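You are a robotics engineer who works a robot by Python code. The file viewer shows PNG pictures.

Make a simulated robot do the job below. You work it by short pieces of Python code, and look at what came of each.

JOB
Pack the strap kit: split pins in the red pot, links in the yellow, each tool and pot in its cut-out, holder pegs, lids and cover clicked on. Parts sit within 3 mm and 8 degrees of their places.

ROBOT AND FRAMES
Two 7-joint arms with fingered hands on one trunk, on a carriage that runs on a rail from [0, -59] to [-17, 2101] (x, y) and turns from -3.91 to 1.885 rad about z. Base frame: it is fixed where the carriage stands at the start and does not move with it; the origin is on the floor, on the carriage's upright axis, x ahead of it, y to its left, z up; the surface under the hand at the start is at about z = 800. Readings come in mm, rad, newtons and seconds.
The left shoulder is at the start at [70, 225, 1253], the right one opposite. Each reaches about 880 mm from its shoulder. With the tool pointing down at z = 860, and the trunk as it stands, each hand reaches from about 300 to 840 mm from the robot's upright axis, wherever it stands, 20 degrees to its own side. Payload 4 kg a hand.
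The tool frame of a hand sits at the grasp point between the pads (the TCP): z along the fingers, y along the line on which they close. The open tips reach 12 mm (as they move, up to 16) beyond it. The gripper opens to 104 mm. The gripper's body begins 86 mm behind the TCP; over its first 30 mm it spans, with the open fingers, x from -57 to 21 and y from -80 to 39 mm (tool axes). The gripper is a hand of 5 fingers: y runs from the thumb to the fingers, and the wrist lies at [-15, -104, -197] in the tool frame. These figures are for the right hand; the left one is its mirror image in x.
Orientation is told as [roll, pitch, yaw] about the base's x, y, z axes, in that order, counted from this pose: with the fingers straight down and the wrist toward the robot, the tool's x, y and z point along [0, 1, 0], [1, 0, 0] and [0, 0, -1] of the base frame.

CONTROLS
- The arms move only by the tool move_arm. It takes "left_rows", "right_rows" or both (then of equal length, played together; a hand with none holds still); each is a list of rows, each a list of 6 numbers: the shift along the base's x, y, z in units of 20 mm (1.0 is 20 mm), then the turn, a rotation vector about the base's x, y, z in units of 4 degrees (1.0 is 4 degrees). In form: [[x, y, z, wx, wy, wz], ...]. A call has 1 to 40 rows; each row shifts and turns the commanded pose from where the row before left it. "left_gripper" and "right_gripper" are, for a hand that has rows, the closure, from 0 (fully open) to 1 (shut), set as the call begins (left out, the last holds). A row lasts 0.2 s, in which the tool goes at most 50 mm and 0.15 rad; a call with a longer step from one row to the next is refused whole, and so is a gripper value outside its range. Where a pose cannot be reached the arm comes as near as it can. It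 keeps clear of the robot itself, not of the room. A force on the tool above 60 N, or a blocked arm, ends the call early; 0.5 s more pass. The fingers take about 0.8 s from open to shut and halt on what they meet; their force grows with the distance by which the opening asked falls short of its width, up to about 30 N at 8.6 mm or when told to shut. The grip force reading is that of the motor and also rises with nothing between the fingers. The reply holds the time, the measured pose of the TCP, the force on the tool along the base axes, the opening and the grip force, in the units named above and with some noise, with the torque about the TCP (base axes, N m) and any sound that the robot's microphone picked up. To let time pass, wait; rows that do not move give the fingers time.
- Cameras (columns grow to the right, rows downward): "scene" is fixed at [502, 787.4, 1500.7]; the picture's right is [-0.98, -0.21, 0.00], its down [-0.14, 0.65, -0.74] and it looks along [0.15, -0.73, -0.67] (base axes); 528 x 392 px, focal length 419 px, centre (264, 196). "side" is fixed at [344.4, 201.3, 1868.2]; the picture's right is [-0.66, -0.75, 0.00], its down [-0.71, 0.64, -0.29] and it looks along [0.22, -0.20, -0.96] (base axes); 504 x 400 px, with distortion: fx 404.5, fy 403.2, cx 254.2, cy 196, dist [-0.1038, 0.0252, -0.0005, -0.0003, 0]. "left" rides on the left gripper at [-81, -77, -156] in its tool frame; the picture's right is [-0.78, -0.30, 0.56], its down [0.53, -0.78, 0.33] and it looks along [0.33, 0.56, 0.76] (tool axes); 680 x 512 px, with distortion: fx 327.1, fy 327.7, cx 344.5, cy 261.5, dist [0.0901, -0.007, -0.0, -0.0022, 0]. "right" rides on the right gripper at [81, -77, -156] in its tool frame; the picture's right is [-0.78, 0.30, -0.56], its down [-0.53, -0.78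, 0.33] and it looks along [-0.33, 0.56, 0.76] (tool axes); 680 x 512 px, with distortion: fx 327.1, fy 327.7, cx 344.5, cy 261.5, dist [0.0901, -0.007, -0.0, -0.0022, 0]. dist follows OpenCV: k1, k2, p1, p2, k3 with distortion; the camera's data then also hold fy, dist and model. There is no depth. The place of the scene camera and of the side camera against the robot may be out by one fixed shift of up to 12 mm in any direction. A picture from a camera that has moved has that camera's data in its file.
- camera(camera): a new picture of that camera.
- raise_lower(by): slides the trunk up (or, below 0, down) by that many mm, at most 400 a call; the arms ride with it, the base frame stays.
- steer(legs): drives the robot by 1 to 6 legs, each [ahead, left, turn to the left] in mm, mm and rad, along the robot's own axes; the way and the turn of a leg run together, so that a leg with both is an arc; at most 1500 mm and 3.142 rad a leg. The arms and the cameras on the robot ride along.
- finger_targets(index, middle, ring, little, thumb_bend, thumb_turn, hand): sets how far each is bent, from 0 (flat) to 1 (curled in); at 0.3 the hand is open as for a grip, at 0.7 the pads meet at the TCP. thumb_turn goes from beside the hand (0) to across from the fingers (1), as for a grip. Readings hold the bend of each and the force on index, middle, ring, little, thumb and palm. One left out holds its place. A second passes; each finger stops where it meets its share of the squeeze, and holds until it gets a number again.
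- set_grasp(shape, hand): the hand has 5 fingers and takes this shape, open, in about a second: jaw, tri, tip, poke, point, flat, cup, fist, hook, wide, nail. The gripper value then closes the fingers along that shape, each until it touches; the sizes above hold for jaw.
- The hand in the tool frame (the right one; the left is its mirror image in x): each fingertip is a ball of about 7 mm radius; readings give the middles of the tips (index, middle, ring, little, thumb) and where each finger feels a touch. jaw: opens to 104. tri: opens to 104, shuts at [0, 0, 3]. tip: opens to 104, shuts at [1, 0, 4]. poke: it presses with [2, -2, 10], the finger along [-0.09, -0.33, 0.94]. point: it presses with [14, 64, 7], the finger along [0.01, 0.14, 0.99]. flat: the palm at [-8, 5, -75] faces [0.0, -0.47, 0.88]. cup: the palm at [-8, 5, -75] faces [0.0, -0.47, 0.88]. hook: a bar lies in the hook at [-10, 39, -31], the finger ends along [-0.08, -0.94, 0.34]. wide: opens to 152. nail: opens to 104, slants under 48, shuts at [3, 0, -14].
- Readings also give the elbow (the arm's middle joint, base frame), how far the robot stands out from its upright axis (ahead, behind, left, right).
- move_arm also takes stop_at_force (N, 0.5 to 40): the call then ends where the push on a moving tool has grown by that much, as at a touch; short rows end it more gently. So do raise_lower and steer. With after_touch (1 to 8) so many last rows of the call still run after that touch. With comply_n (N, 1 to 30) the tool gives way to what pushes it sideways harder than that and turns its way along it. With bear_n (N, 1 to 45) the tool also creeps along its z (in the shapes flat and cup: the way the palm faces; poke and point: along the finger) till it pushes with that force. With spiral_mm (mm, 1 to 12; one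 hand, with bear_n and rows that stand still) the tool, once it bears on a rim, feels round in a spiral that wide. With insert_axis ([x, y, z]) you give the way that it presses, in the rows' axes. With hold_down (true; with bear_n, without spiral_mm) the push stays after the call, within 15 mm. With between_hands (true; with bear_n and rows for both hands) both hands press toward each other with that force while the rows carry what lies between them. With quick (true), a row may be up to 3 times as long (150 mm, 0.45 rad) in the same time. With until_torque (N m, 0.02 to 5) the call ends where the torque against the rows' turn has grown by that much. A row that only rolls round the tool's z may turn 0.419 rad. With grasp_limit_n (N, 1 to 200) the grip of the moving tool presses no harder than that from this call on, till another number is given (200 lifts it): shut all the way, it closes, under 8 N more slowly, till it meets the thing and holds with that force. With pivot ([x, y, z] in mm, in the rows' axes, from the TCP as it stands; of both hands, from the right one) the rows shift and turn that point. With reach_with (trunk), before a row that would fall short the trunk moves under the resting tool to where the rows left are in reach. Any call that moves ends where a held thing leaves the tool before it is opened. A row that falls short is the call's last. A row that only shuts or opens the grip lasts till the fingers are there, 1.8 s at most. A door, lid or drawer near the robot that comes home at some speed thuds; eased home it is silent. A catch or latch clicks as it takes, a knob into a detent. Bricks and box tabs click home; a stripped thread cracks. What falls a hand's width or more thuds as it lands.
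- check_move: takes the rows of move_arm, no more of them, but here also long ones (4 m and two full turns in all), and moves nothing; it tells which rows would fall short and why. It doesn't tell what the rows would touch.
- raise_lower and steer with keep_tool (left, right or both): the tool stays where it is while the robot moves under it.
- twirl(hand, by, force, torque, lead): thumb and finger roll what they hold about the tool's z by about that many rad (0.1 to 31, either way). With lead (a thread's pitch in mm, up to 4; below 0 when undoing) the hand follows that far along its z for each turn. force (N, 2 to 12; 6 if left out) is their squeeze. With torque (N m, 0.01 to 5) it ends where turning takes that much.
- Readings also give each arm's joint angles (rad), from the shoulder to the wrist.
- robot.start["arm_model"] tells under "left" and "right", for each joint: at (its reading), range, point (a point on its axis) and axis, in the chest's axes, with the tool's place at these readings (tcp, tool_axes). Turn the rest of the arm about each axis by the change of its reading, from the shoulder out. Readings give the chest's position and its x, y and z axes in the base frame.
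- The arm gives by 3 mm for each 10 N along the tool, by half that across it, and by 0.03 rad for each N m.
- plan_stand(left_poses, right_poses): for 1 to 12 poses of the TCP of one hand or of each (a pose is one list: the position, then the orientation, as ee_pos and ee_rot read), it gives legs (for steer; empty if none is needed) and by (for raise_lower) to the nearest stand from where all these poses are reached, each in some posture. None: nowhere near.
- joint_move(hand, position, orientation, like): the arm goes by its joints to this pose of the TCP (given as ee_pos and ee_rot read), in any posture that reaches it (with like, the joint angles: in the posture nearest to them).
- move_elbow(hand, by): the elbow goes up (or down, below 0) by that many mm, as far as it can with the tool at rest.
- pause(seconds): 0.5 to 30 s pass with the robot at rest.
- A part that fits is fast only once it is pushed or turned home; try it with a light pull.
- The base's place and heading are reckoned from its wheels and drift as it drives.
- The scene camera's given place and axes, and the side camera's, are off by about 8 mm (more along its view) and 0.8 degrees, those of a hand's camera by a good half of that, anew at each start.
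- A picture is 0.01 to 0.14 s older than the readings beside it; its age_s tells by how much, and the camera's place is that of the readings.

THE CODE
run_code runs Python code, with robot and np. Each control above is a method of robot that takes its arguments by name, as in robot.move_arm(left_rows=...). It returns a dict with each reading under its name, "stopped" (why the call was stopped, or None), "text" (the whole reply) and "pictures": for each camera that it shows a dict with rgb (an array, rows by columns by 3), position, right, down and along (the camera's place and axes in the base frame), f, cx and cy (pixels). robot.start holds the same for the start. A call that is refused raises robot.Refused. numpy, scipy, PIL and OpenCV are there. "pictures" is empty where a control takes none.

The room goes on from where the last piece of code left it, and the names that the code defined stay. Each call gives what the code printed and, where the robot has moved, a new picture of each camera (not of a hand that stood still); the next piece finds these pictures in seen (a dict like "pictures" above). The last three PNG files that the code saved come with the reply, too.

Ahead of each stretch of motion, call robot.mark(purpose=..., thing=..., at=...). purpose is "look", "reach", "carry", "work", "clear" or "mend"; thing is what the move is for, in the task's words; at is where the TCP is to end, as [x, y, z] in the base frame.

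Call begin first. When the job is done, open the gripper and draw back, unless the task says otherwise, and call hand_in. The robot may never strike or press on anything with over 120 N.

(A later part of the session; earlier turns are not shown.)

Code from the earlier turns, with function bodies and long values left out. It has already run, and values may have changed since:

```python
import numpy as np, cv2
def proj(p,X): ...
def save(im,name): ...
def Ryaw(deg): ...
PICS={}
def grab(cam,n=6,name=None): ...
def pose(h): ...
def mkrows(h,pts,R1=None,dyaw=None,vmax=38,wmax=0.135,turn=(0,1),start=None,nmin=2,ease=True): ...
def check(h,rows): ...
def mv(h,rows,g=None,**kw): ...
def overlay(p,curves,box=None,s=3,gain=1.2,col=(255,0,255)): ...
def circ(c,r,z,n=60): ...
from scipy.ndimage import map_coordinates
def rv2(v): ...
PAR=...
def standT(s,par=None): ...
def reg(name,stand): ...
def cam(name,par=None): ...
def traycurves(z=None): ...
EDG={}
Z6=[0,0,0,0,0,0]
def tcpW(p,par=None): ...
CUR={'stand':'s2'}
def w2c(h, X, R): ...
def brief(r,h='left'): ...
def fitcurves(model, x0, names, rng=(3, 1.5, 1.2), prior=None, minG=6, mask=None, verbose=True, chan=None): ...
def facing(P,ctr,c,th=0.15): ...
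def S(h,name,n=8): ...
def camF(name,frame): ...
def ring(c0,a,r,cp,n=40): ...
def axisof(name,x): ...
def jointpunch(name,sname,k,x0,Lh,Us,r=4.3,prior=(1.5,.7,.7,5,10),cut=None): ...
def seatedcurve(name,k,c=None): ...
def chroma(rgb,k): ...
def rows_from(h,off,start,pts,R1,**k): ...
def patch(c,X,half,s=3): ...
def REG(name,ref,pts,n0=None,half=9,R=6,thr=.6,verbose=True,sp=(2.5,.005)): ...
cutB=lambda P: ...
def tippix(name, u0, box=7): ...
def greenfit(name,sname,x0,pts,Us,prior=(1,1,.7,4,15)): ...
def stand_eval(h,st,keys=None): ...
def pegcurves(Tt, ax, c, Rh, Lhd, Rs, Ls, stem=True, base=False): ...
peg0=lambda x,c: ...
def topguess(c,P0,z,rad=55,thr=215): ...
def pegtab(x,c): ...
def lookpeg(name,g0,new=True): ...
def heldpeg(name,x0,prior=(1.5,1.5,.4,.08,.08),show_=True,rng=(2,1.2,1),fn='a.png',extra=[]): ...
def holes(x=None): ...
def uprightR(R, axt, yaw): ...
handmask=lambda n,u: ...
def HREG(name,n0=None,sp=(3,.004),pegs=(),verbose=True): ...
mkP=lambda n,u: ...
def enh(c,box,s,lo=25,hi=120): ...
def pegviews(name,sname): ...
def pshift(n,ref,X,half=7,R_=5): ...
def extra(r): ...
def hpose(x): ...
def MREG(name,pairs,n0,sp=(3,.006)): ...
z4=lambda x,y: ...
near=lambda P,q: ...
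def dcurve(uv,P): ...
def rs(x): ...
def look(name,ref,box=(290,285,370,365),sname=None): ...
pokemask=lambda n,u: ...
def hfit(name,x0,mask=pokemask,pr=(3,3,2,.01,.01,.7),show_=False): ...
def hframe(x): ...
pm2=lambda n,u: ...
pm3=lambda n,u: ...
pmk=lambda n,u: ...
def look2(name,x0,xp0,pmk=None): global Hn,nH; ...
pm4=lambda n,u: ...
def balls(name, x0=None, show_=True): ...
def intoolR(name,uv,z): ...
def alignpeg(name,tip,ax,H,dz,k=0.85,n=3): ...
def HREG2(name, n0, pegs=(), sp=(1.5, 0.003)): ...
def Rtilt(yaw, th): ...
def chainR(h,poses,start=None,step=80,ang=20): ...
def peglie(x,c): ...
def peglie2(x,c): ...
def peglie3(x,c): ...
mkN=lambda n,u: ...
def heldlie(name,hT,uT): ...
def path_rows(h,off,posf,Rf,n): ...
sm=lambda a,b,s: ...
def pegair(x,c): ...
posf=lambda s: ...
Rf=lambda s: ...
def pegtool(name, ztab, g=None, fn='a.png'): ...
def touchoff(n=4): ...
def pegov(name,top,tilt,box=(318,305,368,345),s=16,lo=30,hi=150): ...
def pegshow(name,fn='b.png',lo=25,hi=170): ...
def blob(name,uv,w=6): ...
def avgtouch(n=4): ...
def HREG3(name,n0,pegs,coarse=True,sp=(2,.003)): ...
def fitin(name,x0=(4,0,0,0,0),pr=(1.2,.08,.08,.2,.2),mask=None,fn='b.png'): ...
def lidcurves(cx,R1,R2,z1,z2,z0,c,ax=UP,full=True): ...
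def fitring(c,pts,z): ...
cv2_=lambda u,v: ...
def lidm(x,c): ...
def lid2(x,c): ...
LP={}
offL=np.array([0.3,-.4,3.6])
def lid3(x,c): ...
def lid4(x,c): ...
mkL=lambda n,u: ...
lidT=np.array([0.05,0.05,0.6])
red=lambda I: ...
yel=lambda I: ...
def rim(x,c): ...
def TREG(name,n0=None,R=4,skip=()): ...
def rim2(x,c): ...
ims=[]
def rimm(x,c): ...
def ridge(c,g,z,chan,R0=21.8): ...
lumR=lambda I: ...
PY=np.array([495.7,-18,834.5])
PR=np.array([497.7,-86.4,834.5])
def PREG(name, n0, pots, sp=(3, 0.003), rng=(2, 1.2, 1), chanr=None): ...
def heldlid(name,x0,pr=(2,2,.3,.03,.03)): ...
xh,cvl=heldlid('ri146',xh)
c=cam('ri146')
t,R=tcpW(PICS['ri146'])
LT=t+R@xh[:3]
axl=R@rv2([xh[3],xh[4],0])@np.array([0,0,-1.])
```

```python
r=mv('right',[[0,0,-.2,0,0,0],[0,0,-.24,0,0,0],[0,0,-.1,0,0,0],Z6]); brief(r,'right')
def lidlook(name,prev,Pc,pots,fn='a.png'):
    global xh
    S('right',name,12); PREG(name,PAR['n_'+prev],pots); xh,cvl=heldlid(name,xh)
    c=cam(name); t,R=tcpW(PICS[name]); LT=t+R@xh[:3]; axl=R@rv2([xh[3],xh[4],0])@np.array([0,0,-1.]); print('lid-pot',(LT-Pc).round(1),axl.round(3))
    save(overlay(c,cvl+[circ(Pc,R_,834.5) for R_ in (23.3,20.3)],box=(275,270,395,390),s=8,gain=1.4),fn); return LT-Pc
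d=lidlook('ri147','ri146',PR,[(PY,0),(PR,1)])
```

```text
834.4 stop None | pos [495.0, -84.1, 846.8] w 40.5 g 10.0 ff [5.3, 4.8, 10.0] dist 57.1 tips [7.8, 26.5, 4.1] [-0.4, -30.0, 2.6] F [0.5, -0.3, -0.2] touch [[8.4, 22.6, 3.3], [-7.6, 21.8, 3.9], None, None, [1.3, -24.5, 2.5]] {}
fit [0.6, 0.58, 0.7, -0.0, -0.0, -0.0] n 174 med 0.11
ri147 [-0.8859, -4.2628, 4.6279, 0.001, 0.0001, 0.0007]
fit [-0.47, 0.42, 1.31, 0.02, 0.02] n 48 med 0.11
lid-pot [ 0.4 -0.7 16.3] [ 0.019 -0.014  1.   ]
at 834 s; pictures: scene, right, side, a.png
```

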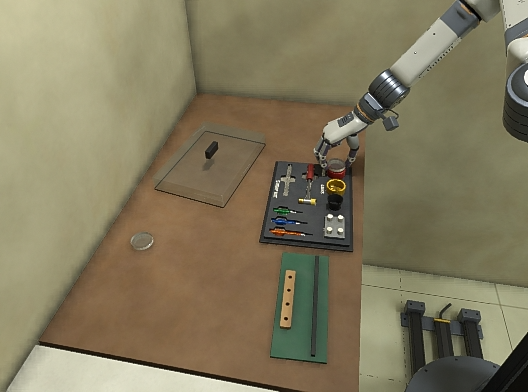

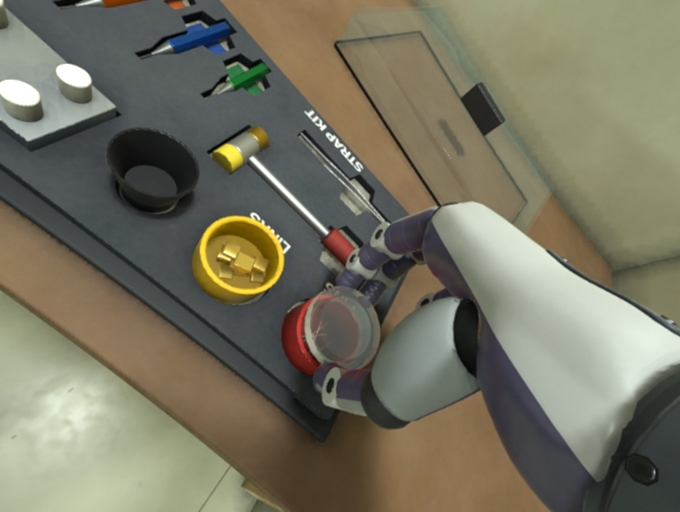

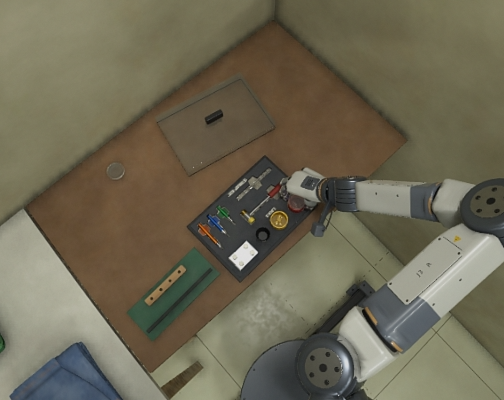

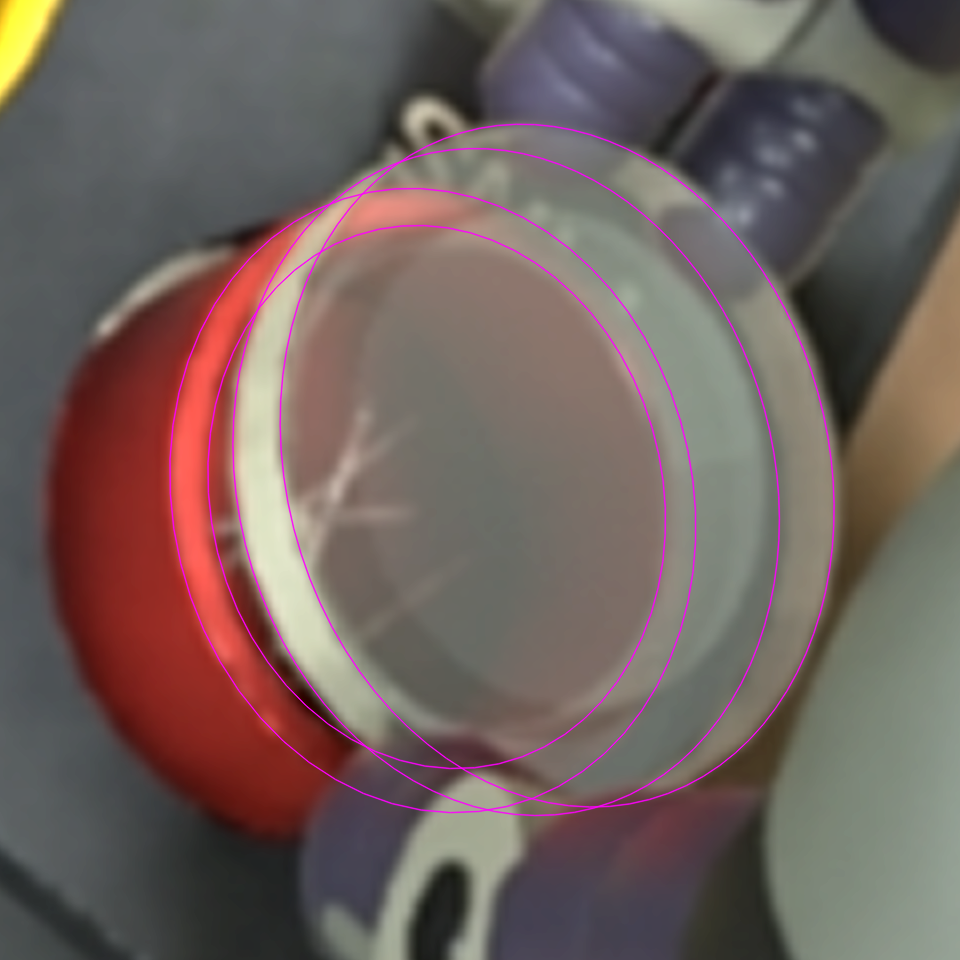

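```python
robot.mark(purpose='work',thing='lid',at=[494.8,-83.6,837])
r=mv('right',[[-.012,.022,-.06,0,0,0],[-.003,.008,-.06,0,0,0]]+[[0,0,-.05,0,0,0]]*9,stop_at_force=2.4); brief(r,'right'); print(extra(r))
d=lidlook('ri148','ri147',PR,[(PY,0),(PR,1)])
```

```text
835.6 stop stopped in row 3 (right hand): the force on the tool changed by as much as was asked; the commanded pose now lies on the row's line, as far along as the tool got | pos [494.8, -84.1, 844.6] w 38.8 g 10.3 ff [5.2, 5.0, 9.9] dist 57.9 tips [9.0, 27.1, 4.3] [-0.4, -30.0, 2.6] F [0.1, -0.7, -0.6] touch [[8.3, 21.5, 4.6], [-7.7, 20.4, 4.0], None, None, [0.6, -25.5, 3.1]] {}
["stopped in row 3 (right hand): the force on the tool changed by as much as was asked; the commanded pose now lies on the row's line, as far along as the tool got"]
fit [0.98, -0.06, -0.78, -0.0, -0.0, 0.01] n 168 med 0.08
ri148 [-1.8632, -4.23, 5.4096, 0.0019, 0.0001, -0.0111]
fit [0.4, 0.14, 1.32, 0.01, 0.01] n 47 med 0.11
lid-pot [-1.   0.5 15. ] [ 0.009 -0.01   1.   ]
at 836 s; pictures: scene, side, a.png
```

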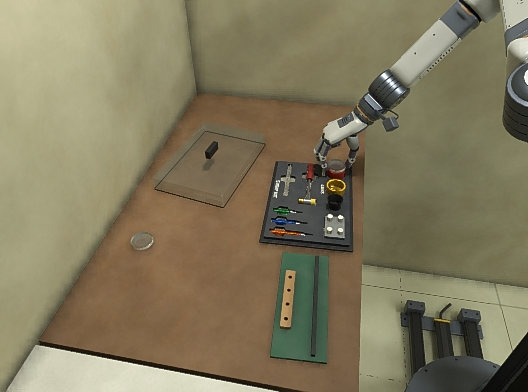

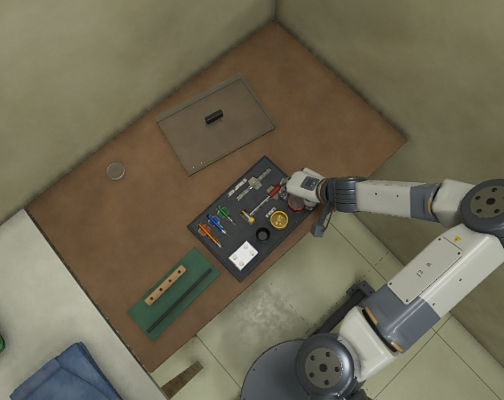

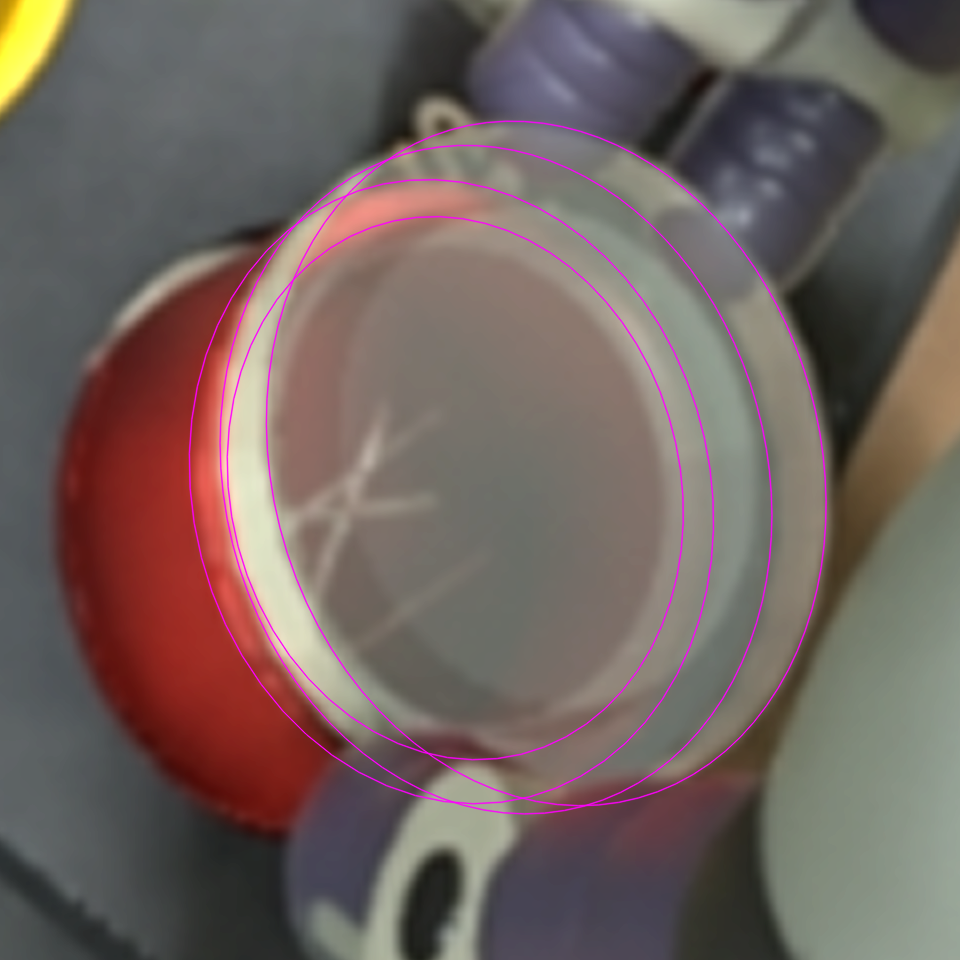

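```python
r=mv('right',[Z6]*6,bear_n=5,insert_axis=[0,0,-1]); brief(r,'right'); print(extra(r),r['right_ft_force'])
d=lidlook('ri149','ri148',PR,[(PY,0),(PR,1)])
```

```text
837.0 stop None | pos [495.9, -82.2, 839.9] w 38.9 g 10.1 ff [4.9, 5.0, 10.9] dist 56.1 tips [10.2, 25.1, 3.7] [-0.4, -30.0, 2.6] F [-0.1, -0.1, 1.64] touch [[9.5, 22.8, 4.3], [-8.4, 20.7, 4.7], None, None, [0.7, -24.5, 3.3]] {'heard': 'snap'}
['heard: snap'] [-1.5, 0.7, 4.3]
fit [-0.09, 0.34, -0.19, 0.0, 0.0, 0.0] n 169 med 0.08
ri149 [-1.7622, -4.5695, 5.6001, 0.0014, 0.0001, -0.0122]
fit [-0.03, 0.16, 1.32, 0.01, 0.02] n 49 med 0.06
lid-pot [-1.1  0.7 10.3] [ 0.012 -0.023  1.   ]
at 837 s; pictures: scene, right, side, a.png
```

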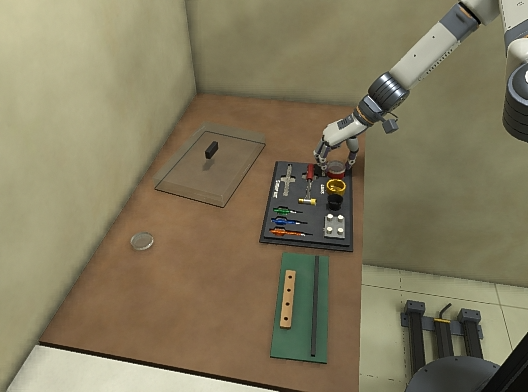

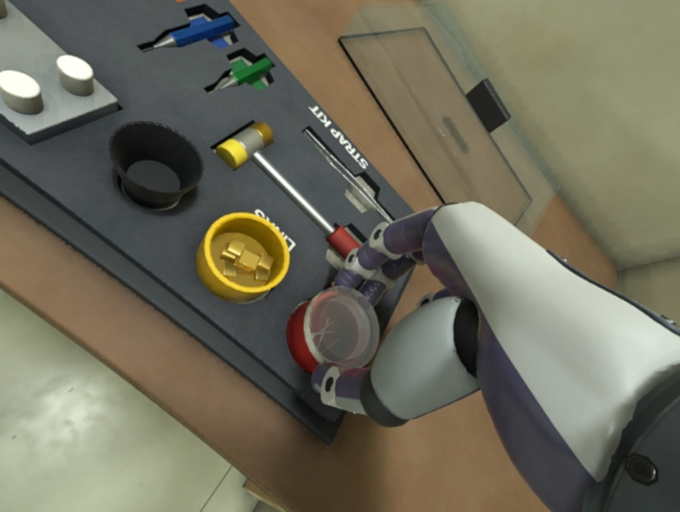

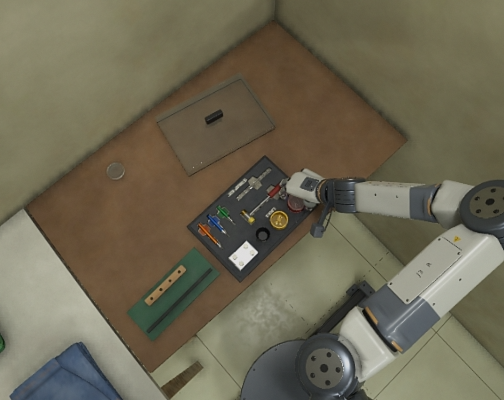

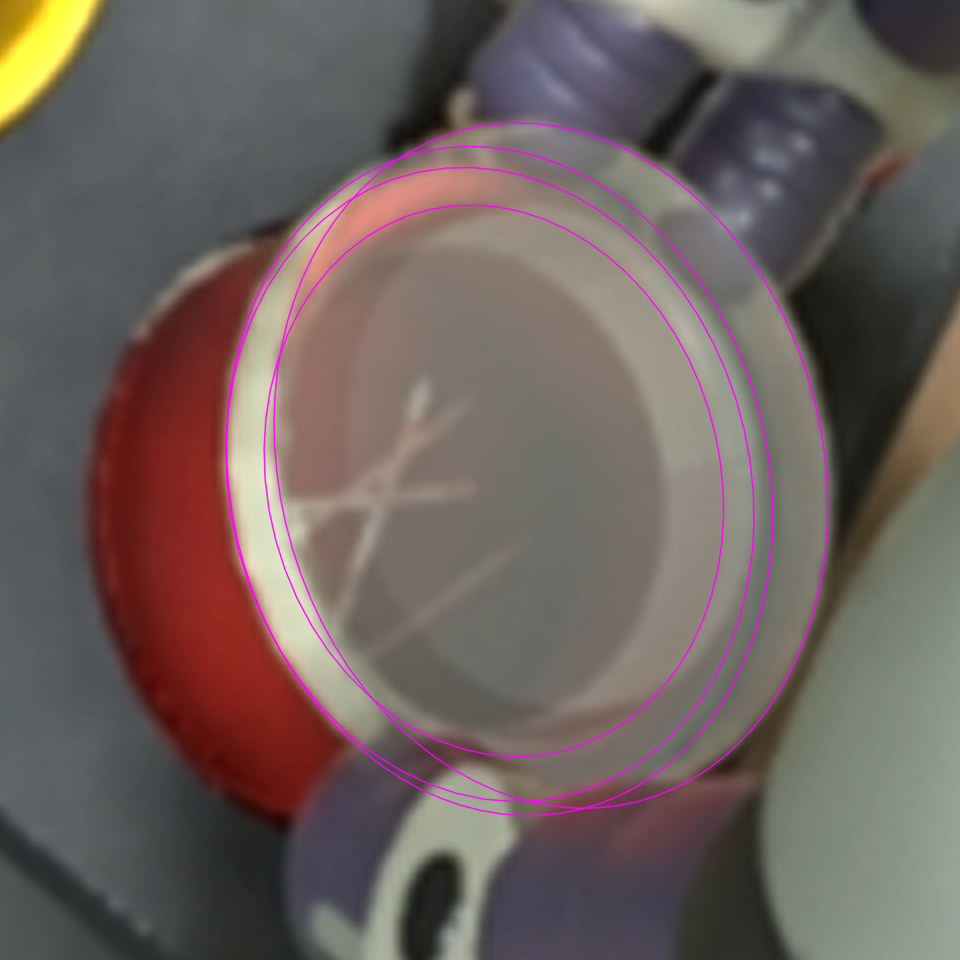

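```python
r=mv('right',[Z6]*7,bear_n=14,insert_axis=[0,0,-1]); brief(r,'right'); print(extra(r),r['right_ft_force'])
d=lidlook('ri150','ri149',PR,[(PY,0),(PR,1)])
grab('scene',40,'sc45'); reg('sc45','s2'); c=camF('sc45','T2'); u=proj(c,PR+[0,15,0]).ravel(); w=20; bx=(u[0]-w,u[1]-w-2,u[0]+w,u[1]+w+6)
save(np.hstack([overlay(c,[],box=bx,s=16,gain=1.4),overlay(c,[circ(PY,23.3,834.5),circ(PR,24,834.5),circ(PR,24,841)],box=bx,s=16,gain=1.4)]),'b.png')
```

```text
838.7 stop None | pos [493.8, -82.7, 839.0] w 39.4 g 9.7 ff [5.6, 5.9, 11.6] dist 56.1 tips [10.2, 25.1, 3.7] [-0.4, -30.0, 2.6] F [-0.05, -0.13, 11.07] touch [[9.1, 21.7, 3.7], [-8.3, 20.6, 4.0], None, None, [1.5, -25.1, 3.3]] {}
[] [0.0, -0.7, 14.5]
fit [-0.97, 0.38, 0.05, 0.0, 0.0, 0.0] n 169 med 0.14
ri150 [-0.7797, -4.9206, 5.5505, 0.0004, 0.0, -0.013]
fit [-0.49, 0.62, 1.3, 0.02, 0.02] n 49 med 0.08
lid-pot [-0.5  0.4  9. ] [ 0.019 -0.02   1.   ]
at 839 s; pictures: scene, side, a.png, b.png
```

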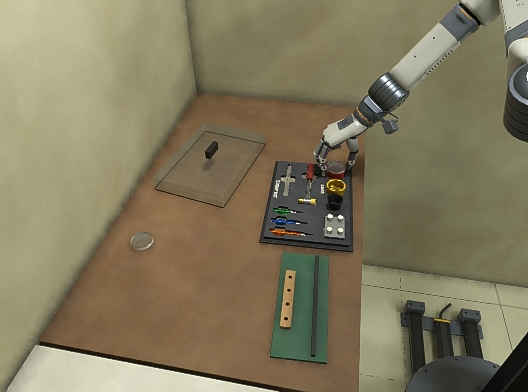

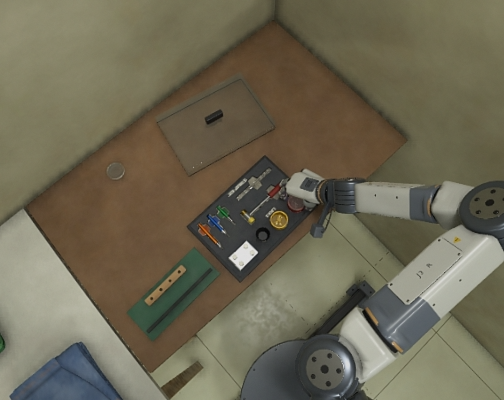

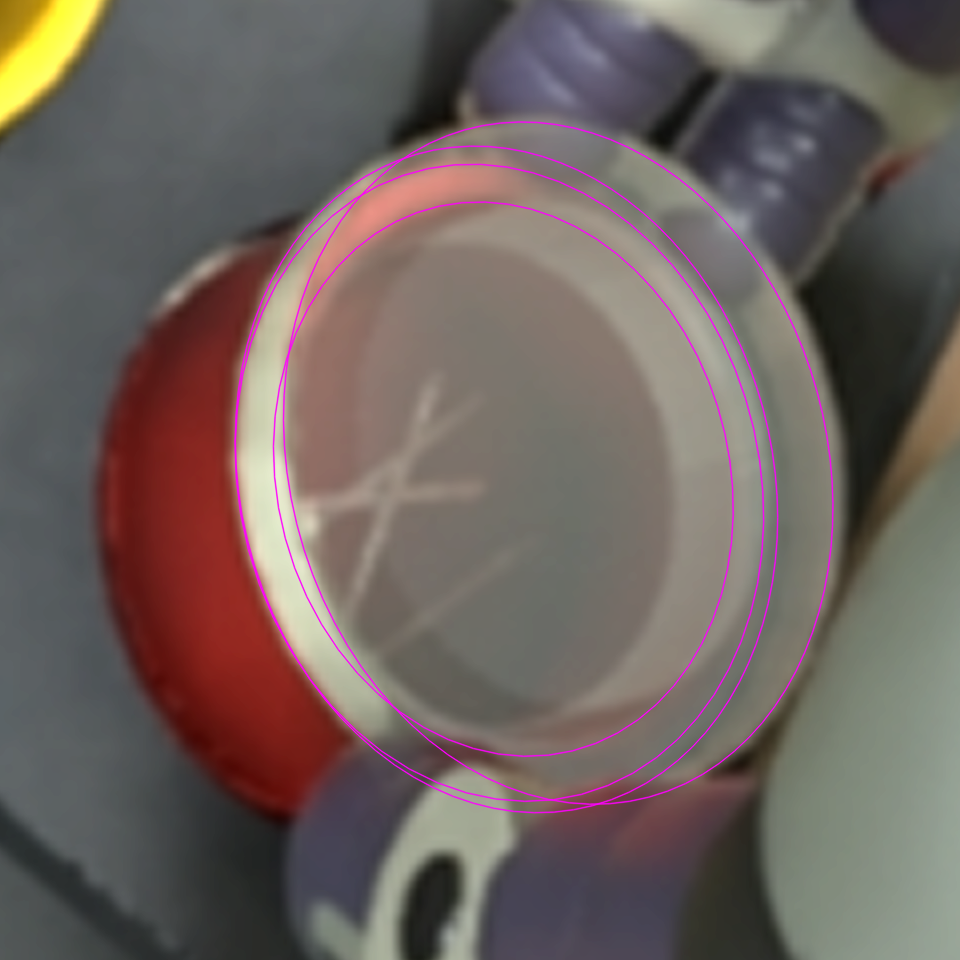

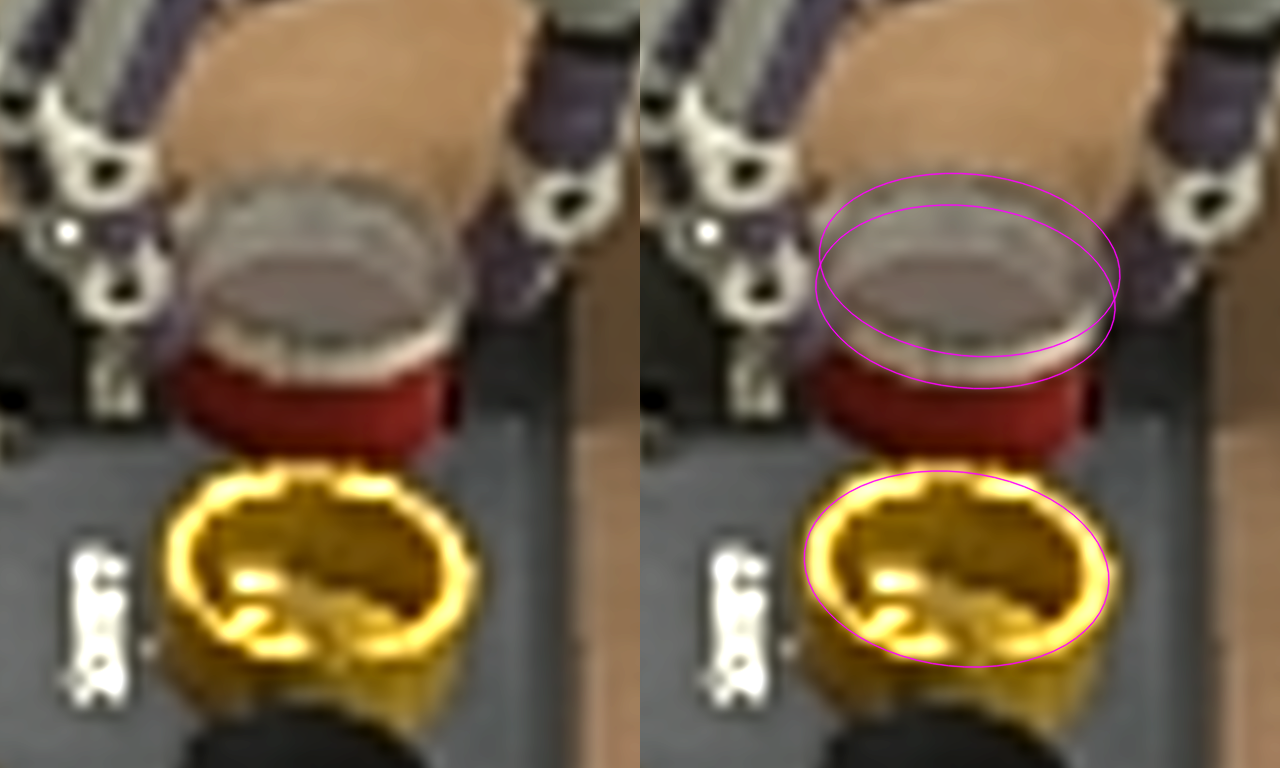

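```python
r=mv('right',[[0,0,.2,0,0,0],[0,0,.14,0,0,0],Z6,Z6]); brief(r,'right'); print(extra(r))
S('right','ri151',12); save(np.hstack([overlay(cam(n),[],box=(275,275,390,385),s=7,gain=1.5) for n in ('ri150','ri151')]),'a.png')
```

```text
839.5 stop None | pos [494.6, -83.4, 840.9] w 39.2 g 9.7 ff [5.1, 5.0, 10.3] dist 56.1 tips [10.2, 25.1, 3.7] [0.9, -30.2, 3.3] F [-0.19, 0.4, 1.61] touch [[9.0, 22.3, 3.5], [-8.8, 21.2, 3.5], None, None, [2.2, -25.0, 3.6]] {}
[]
at 840 s; pictures: scene, side, a.png
```

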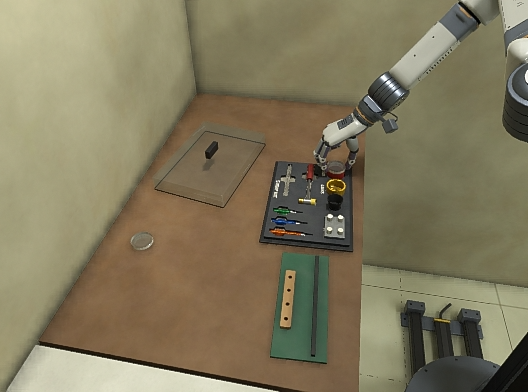

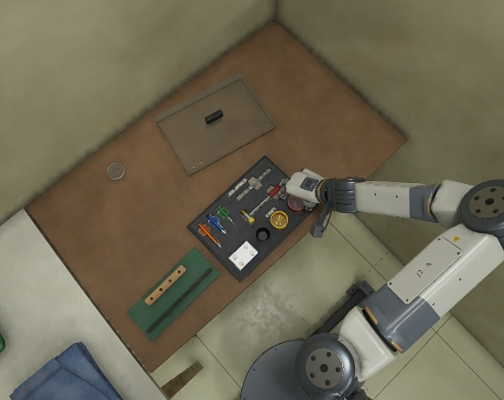

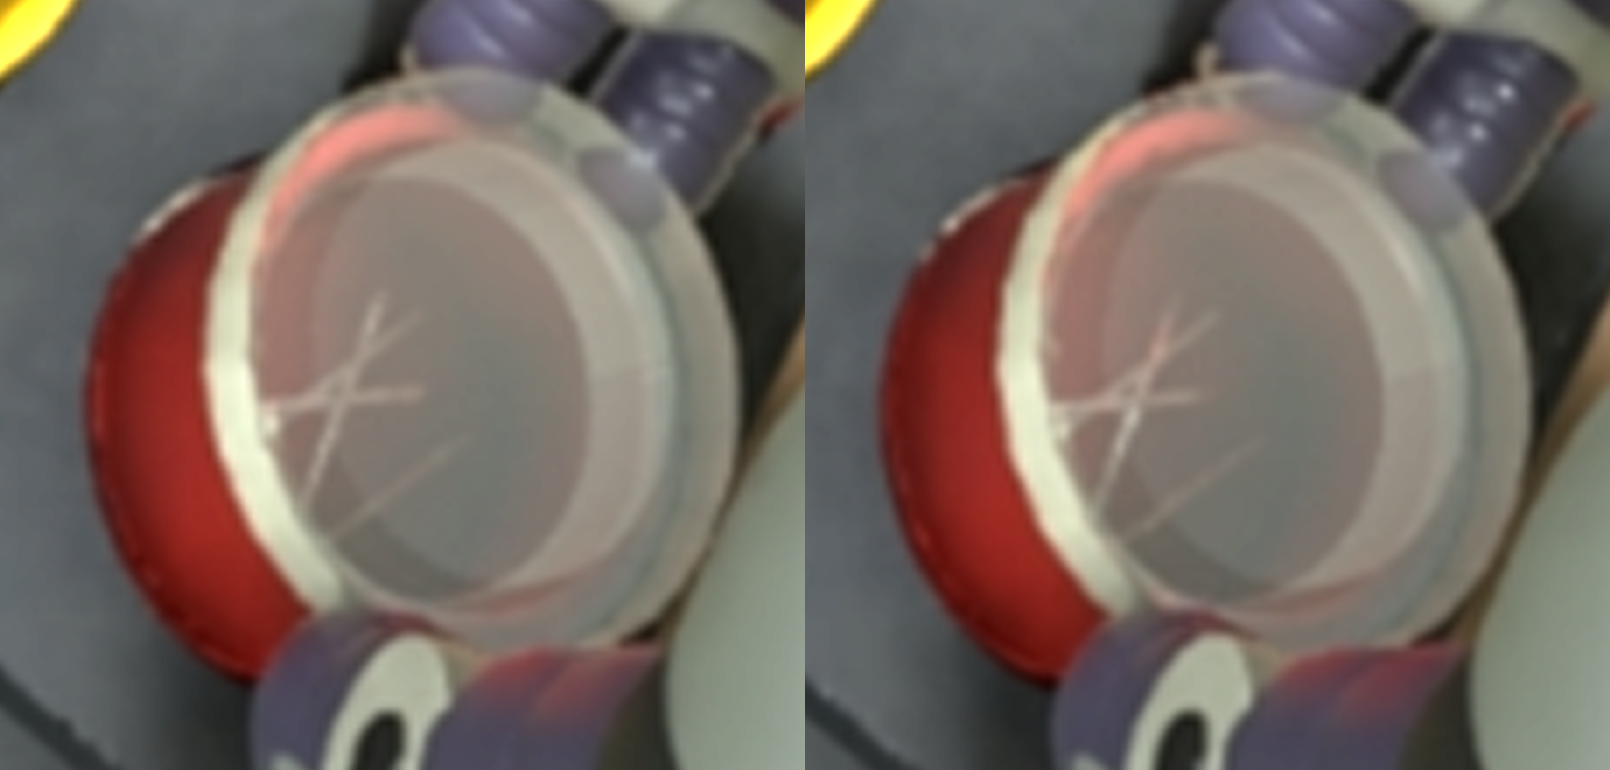

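```python
import inspect
print(xh, offL, list(PICS)[-8:])
save(overlay(cam('ri151'),[],s=1.5),'a.png'); save(overlay(cam('sc45'),[],s=2),'b.png'); save(overlay(cam('si25'),[],s=2),'c.png')
```

```text
[-0.49484533  0.62484685  1.29647395  0.01990719  0.02494745] [ 0.3 -0.4  3.6] ['sc44', 'si25', 'ri147', 'ri148', 'ri149', 'ri150', 'sc45', 'ri151']
at 840 s; pictures: a.png, b.png, c.png
```

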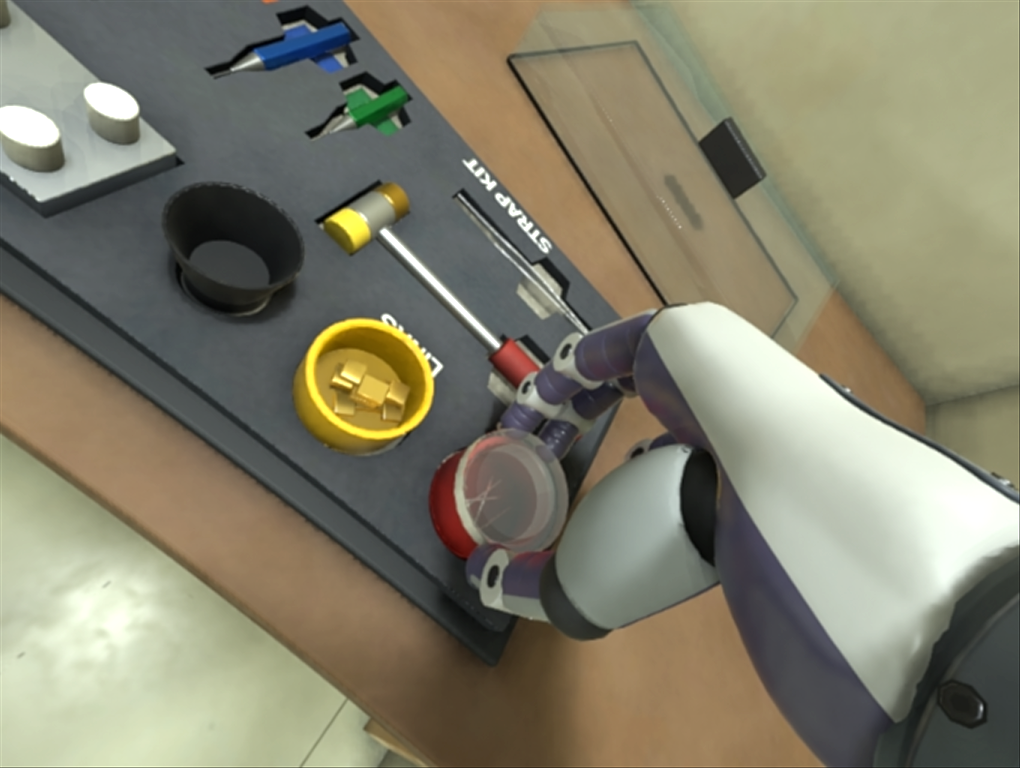

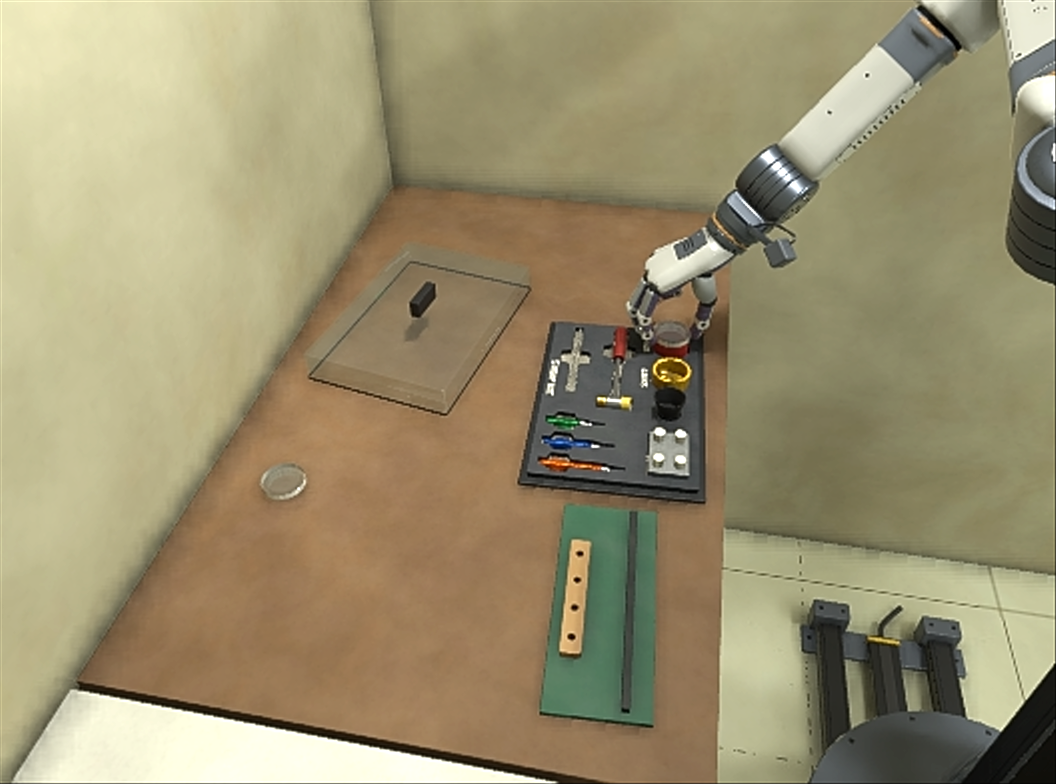

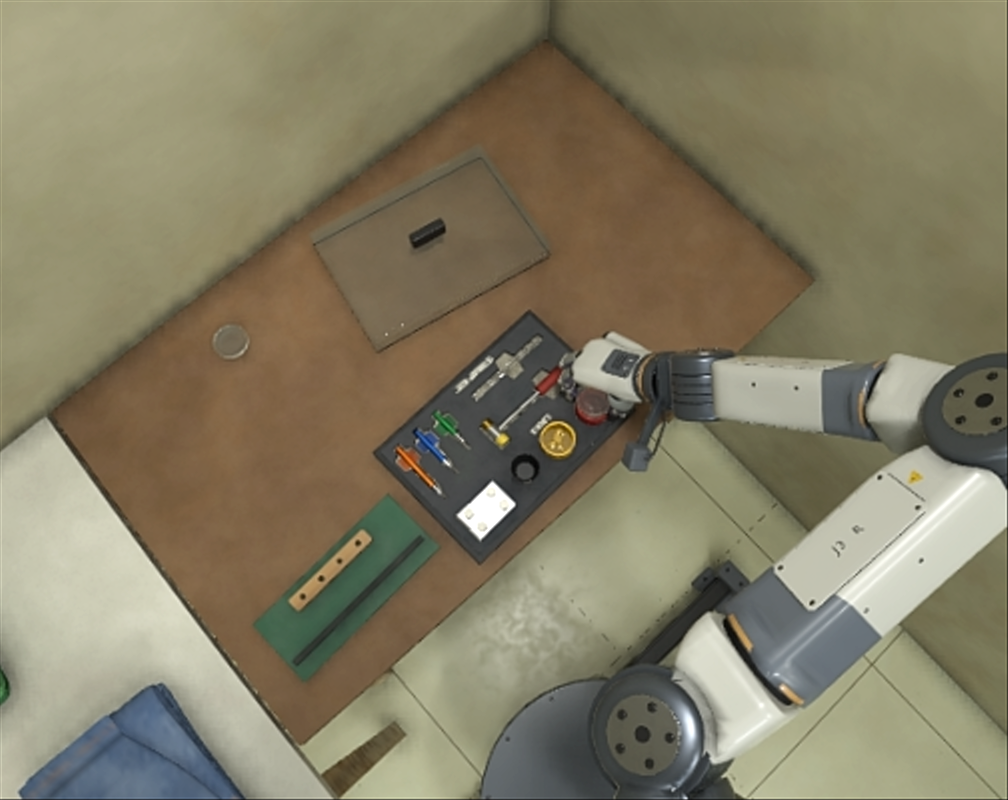

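```python
robot.mark(purpose='work',thing='lid of the red pot (light pull to check)',at=[494.6,-83.4,844])
r=mv('right',[[0,0,.09,0,0,0],[0,0,.09,0,0,0],Z6,Z6]); brief(r,'right'); print(extra(r))
S('right','ri152',10)
a=overlay(cam('ri151'),[],box=(265,270,395,390),s=5,gain=1.4); b=overlay(cam('ri152'),[],box=(265,270,395,390),s=5,gain=1.4)
save(np.hstack([a,b]),'a.png')
```

```text
840.4 stop None | pos [495.2, -83.2, 843.1] w 38.5 g 10.6 ff [5.4, 4.3, 9.8] dist 59.1 tips [10.4, 28.0, 3.5] [0.6, -30.3, 3.3] F [-0.11, 0.35, -0.33] touch [[9.7, 21.8, 4.0], [-7.6, 22.5, 3.8], None, None, [1.6, -24.4, 3.3]] {}
[]
at 840 s; pictures: scene, side, a.png
```

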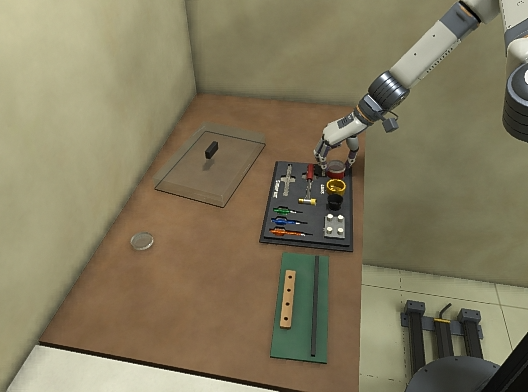

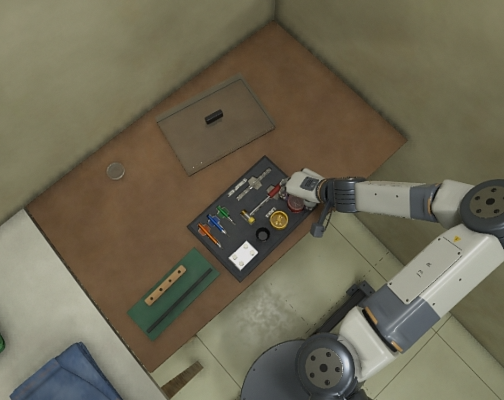

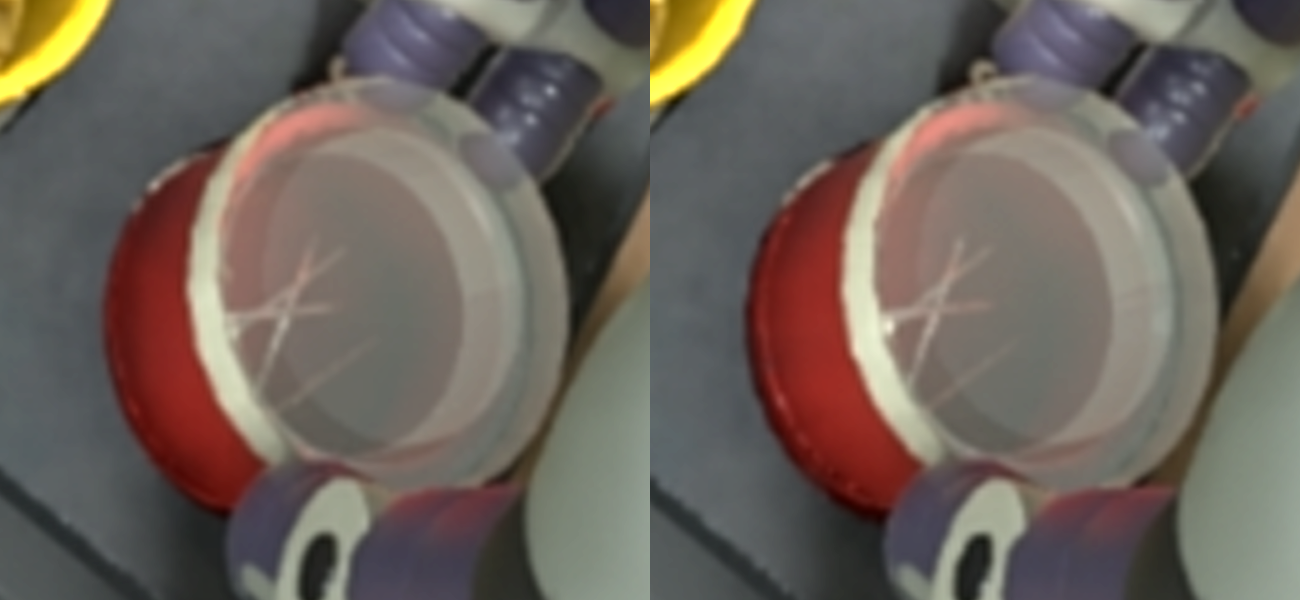

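```python
robot.mark(purpose='clear',thing='red pot with its lid',at=[494.8,-83.3,841])
r=mv('right',[[0,0,-.08,0,0,0],[0,0,-.07,0,0,0],Z6],stop_at_force=1.5); brief(r,'right')
r=mv('right',[Z6,Z6,Z6],g=0.42); brief(r,'right'); print(extra(r))
CUR['stand']='s2'
L2=np.r_[LP['L2']+[-3.5,4.5],0]
for yw in (20,25,30):
    Pc,Rc_=w2c('right',L2+[0,0,802.5+13.5+20],Ryaw(yw)); print(yw,Pc.round(1))
p0,R0_=pose('right')
Pc,Rc_=w2c('right',L2+[0,0,802.5+13.5+20],Ryaw(25))
rows=mkrows('right',[p0+[0,0,30],p0+[25,20,65],(p0+Pc)/2+[0,0,65],Pc+[-15,-10,35],Pc],Rc_,turn=(.3,.9))
print(len(rows),check('right',rows))
```

```text
841.2 stop None | pos [495.0, -82.1, 841.0] w 38.4 g 9.9 ff [5.2, 5.1, 10.0] dist 57.1 tips [10.4, 25.9, 4.5] [0.6, -30.3, 3.3] F [0.1, 0.3, -0.3] touch [[8.8, 22.3, 4.6], [-7.0, 22.1, 3.3], None, None, [1.2, -24.8, 3.0]] {}
842.9 stop None | pos [495.1, -82.2, 840.8] w 61.4 g 0.0 ff [0.0, 0.1, 0.0] dist 76.9 tips [8.4, 37.2, 3.3] [0.3, -39.3, 2.5] F [-0.02, -0.06, 0.18] touch None {}
[]
20 [897.7 231.  832.8]
25 [897.6 231.1 832.8]
30 [897.6 231.1 832.7]
17 every row is in reach
right fingertips at the last pose, as now bent (base frame): [[927.0, 253.0, 828.0], [934.0, 238.0, 828.0], [902.0, 204.0, 889.0], [906.0, 194.0, 895.0], [862.0, 214.0, 830.0]]
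at 843 s; pictures: scene, right, side
```

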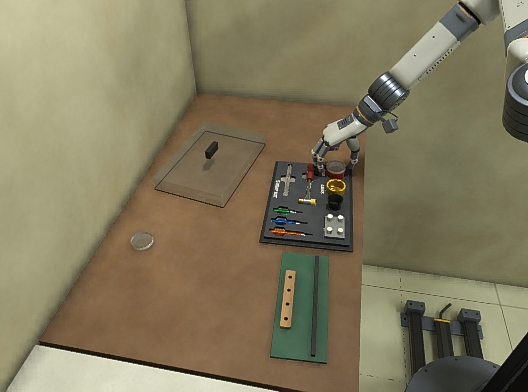

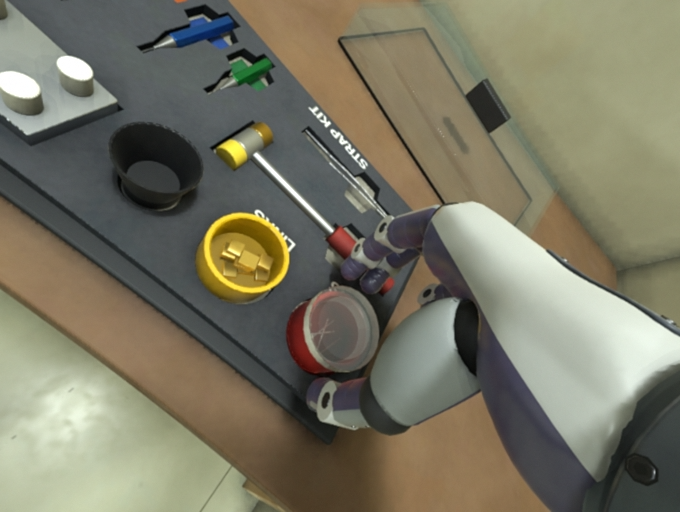

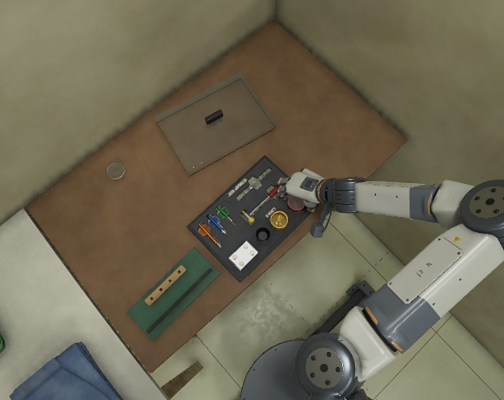

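```python
robot.mark(purpose='reach',thing='second lid',at=[float(v) for v in Pc])
r=mv('right',rows,g=0.38); brief(r,'right'); print(extra(r))
S('right','ri153',10); c=cam('ri153')
t,R=tcpW(PICS['ri153']); print(t.round(1))
print(proj(c,np.array([L2+[0,0,815]])))
save(overlay(c,[circ(L2,24,815)],box=(220,230,420,430),s=4.5,gain=1.3),'a.png')
```

```text
846.7 stop None | pos [895.8, 230.1, 830.3] w 64.9 g 0.0 ff [0.0, 0.1, 0.0] dist 79.7 tips [8.9, 38.9, 4.0] [-0.5, -40.2, 2.7] F [0.1, 0.6, 0.6] touch None {}
[]
[897.6 235.  833.4]
[[330.99027792 329.25610365]]
at 847 s; pictures: scene, right, side, a.png
```

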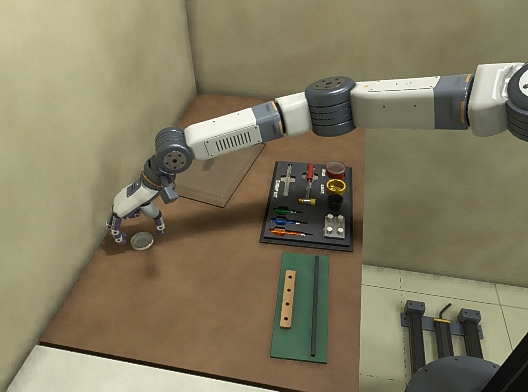

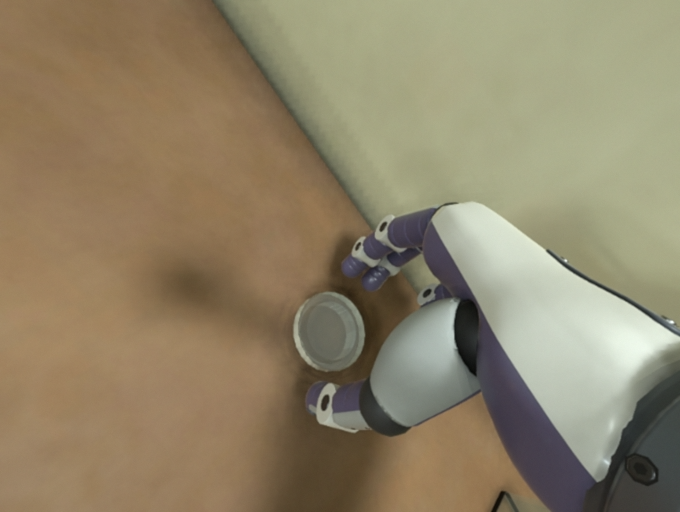

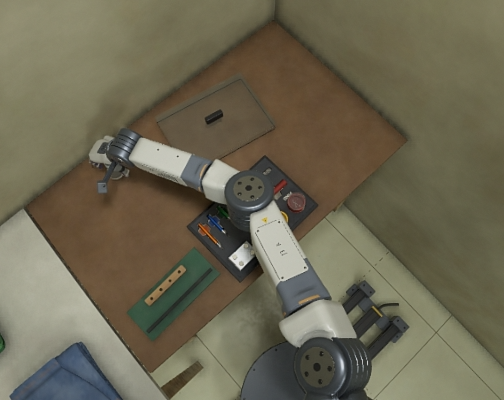

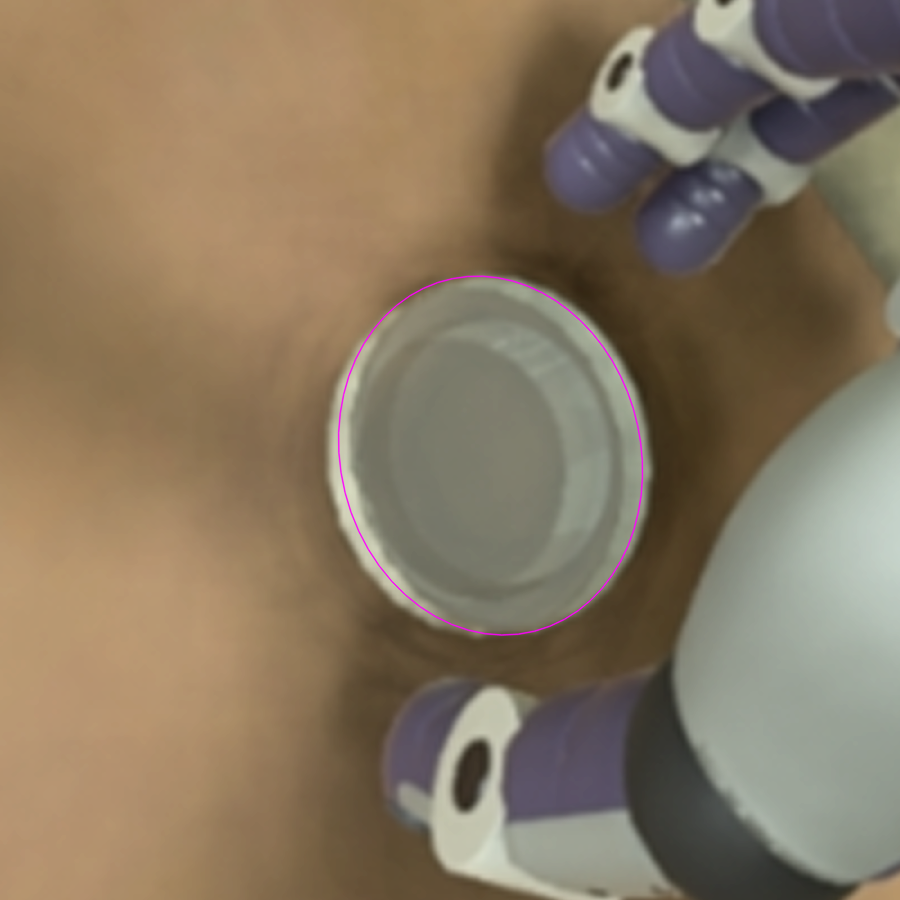

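```python
x=fitcurves(lid3,[L2[0]+.3,L2[1]-.8,24,0,6.6],['ri153'],prior=[3,3,.3,.01,.3],rng=(2,1.5,1),minG=4,mask=mkL)
save(overlay(c,[m[0] for m in lid3(x,c)],box=(270,270,390,390),s=7,gain=1.3),'a.png')
LT=np.r_[x[:2],815]; print('in tool',((LT-t)@R).round(2), 'axis',R[:,2].round(3))
# earlier lid for comparison
for n in ('ri143','ri144','ri145','ri146'):
    if n in PICS: print(n,PICS[n]['stand'],PICS[n]['r']['right_ee_pos'],tcpW(PICS[n])[0].round(1))
```

```text
fit [899.99, 235.08, 23.89, -0.0, 6.49] n 128 med 0.1
in tool [-1.03  2.22 18.38] axis [-0.005  0.006 -1.   ]
ri143 s2 [823.0, 208.4, 833.1] [823.  213.8 835.3]
ri144 s2 [819.9, 212.8, 815.1] [820.6 217.8 817.8]
ri145 s2 [819.0, 212.2, 813.2] [820.3 217.8 815.5]
ri146 T2 [494.2, -84.1, 856.9] [497.4 -86.  862.6]
at 847 s; pictures: a.png
```

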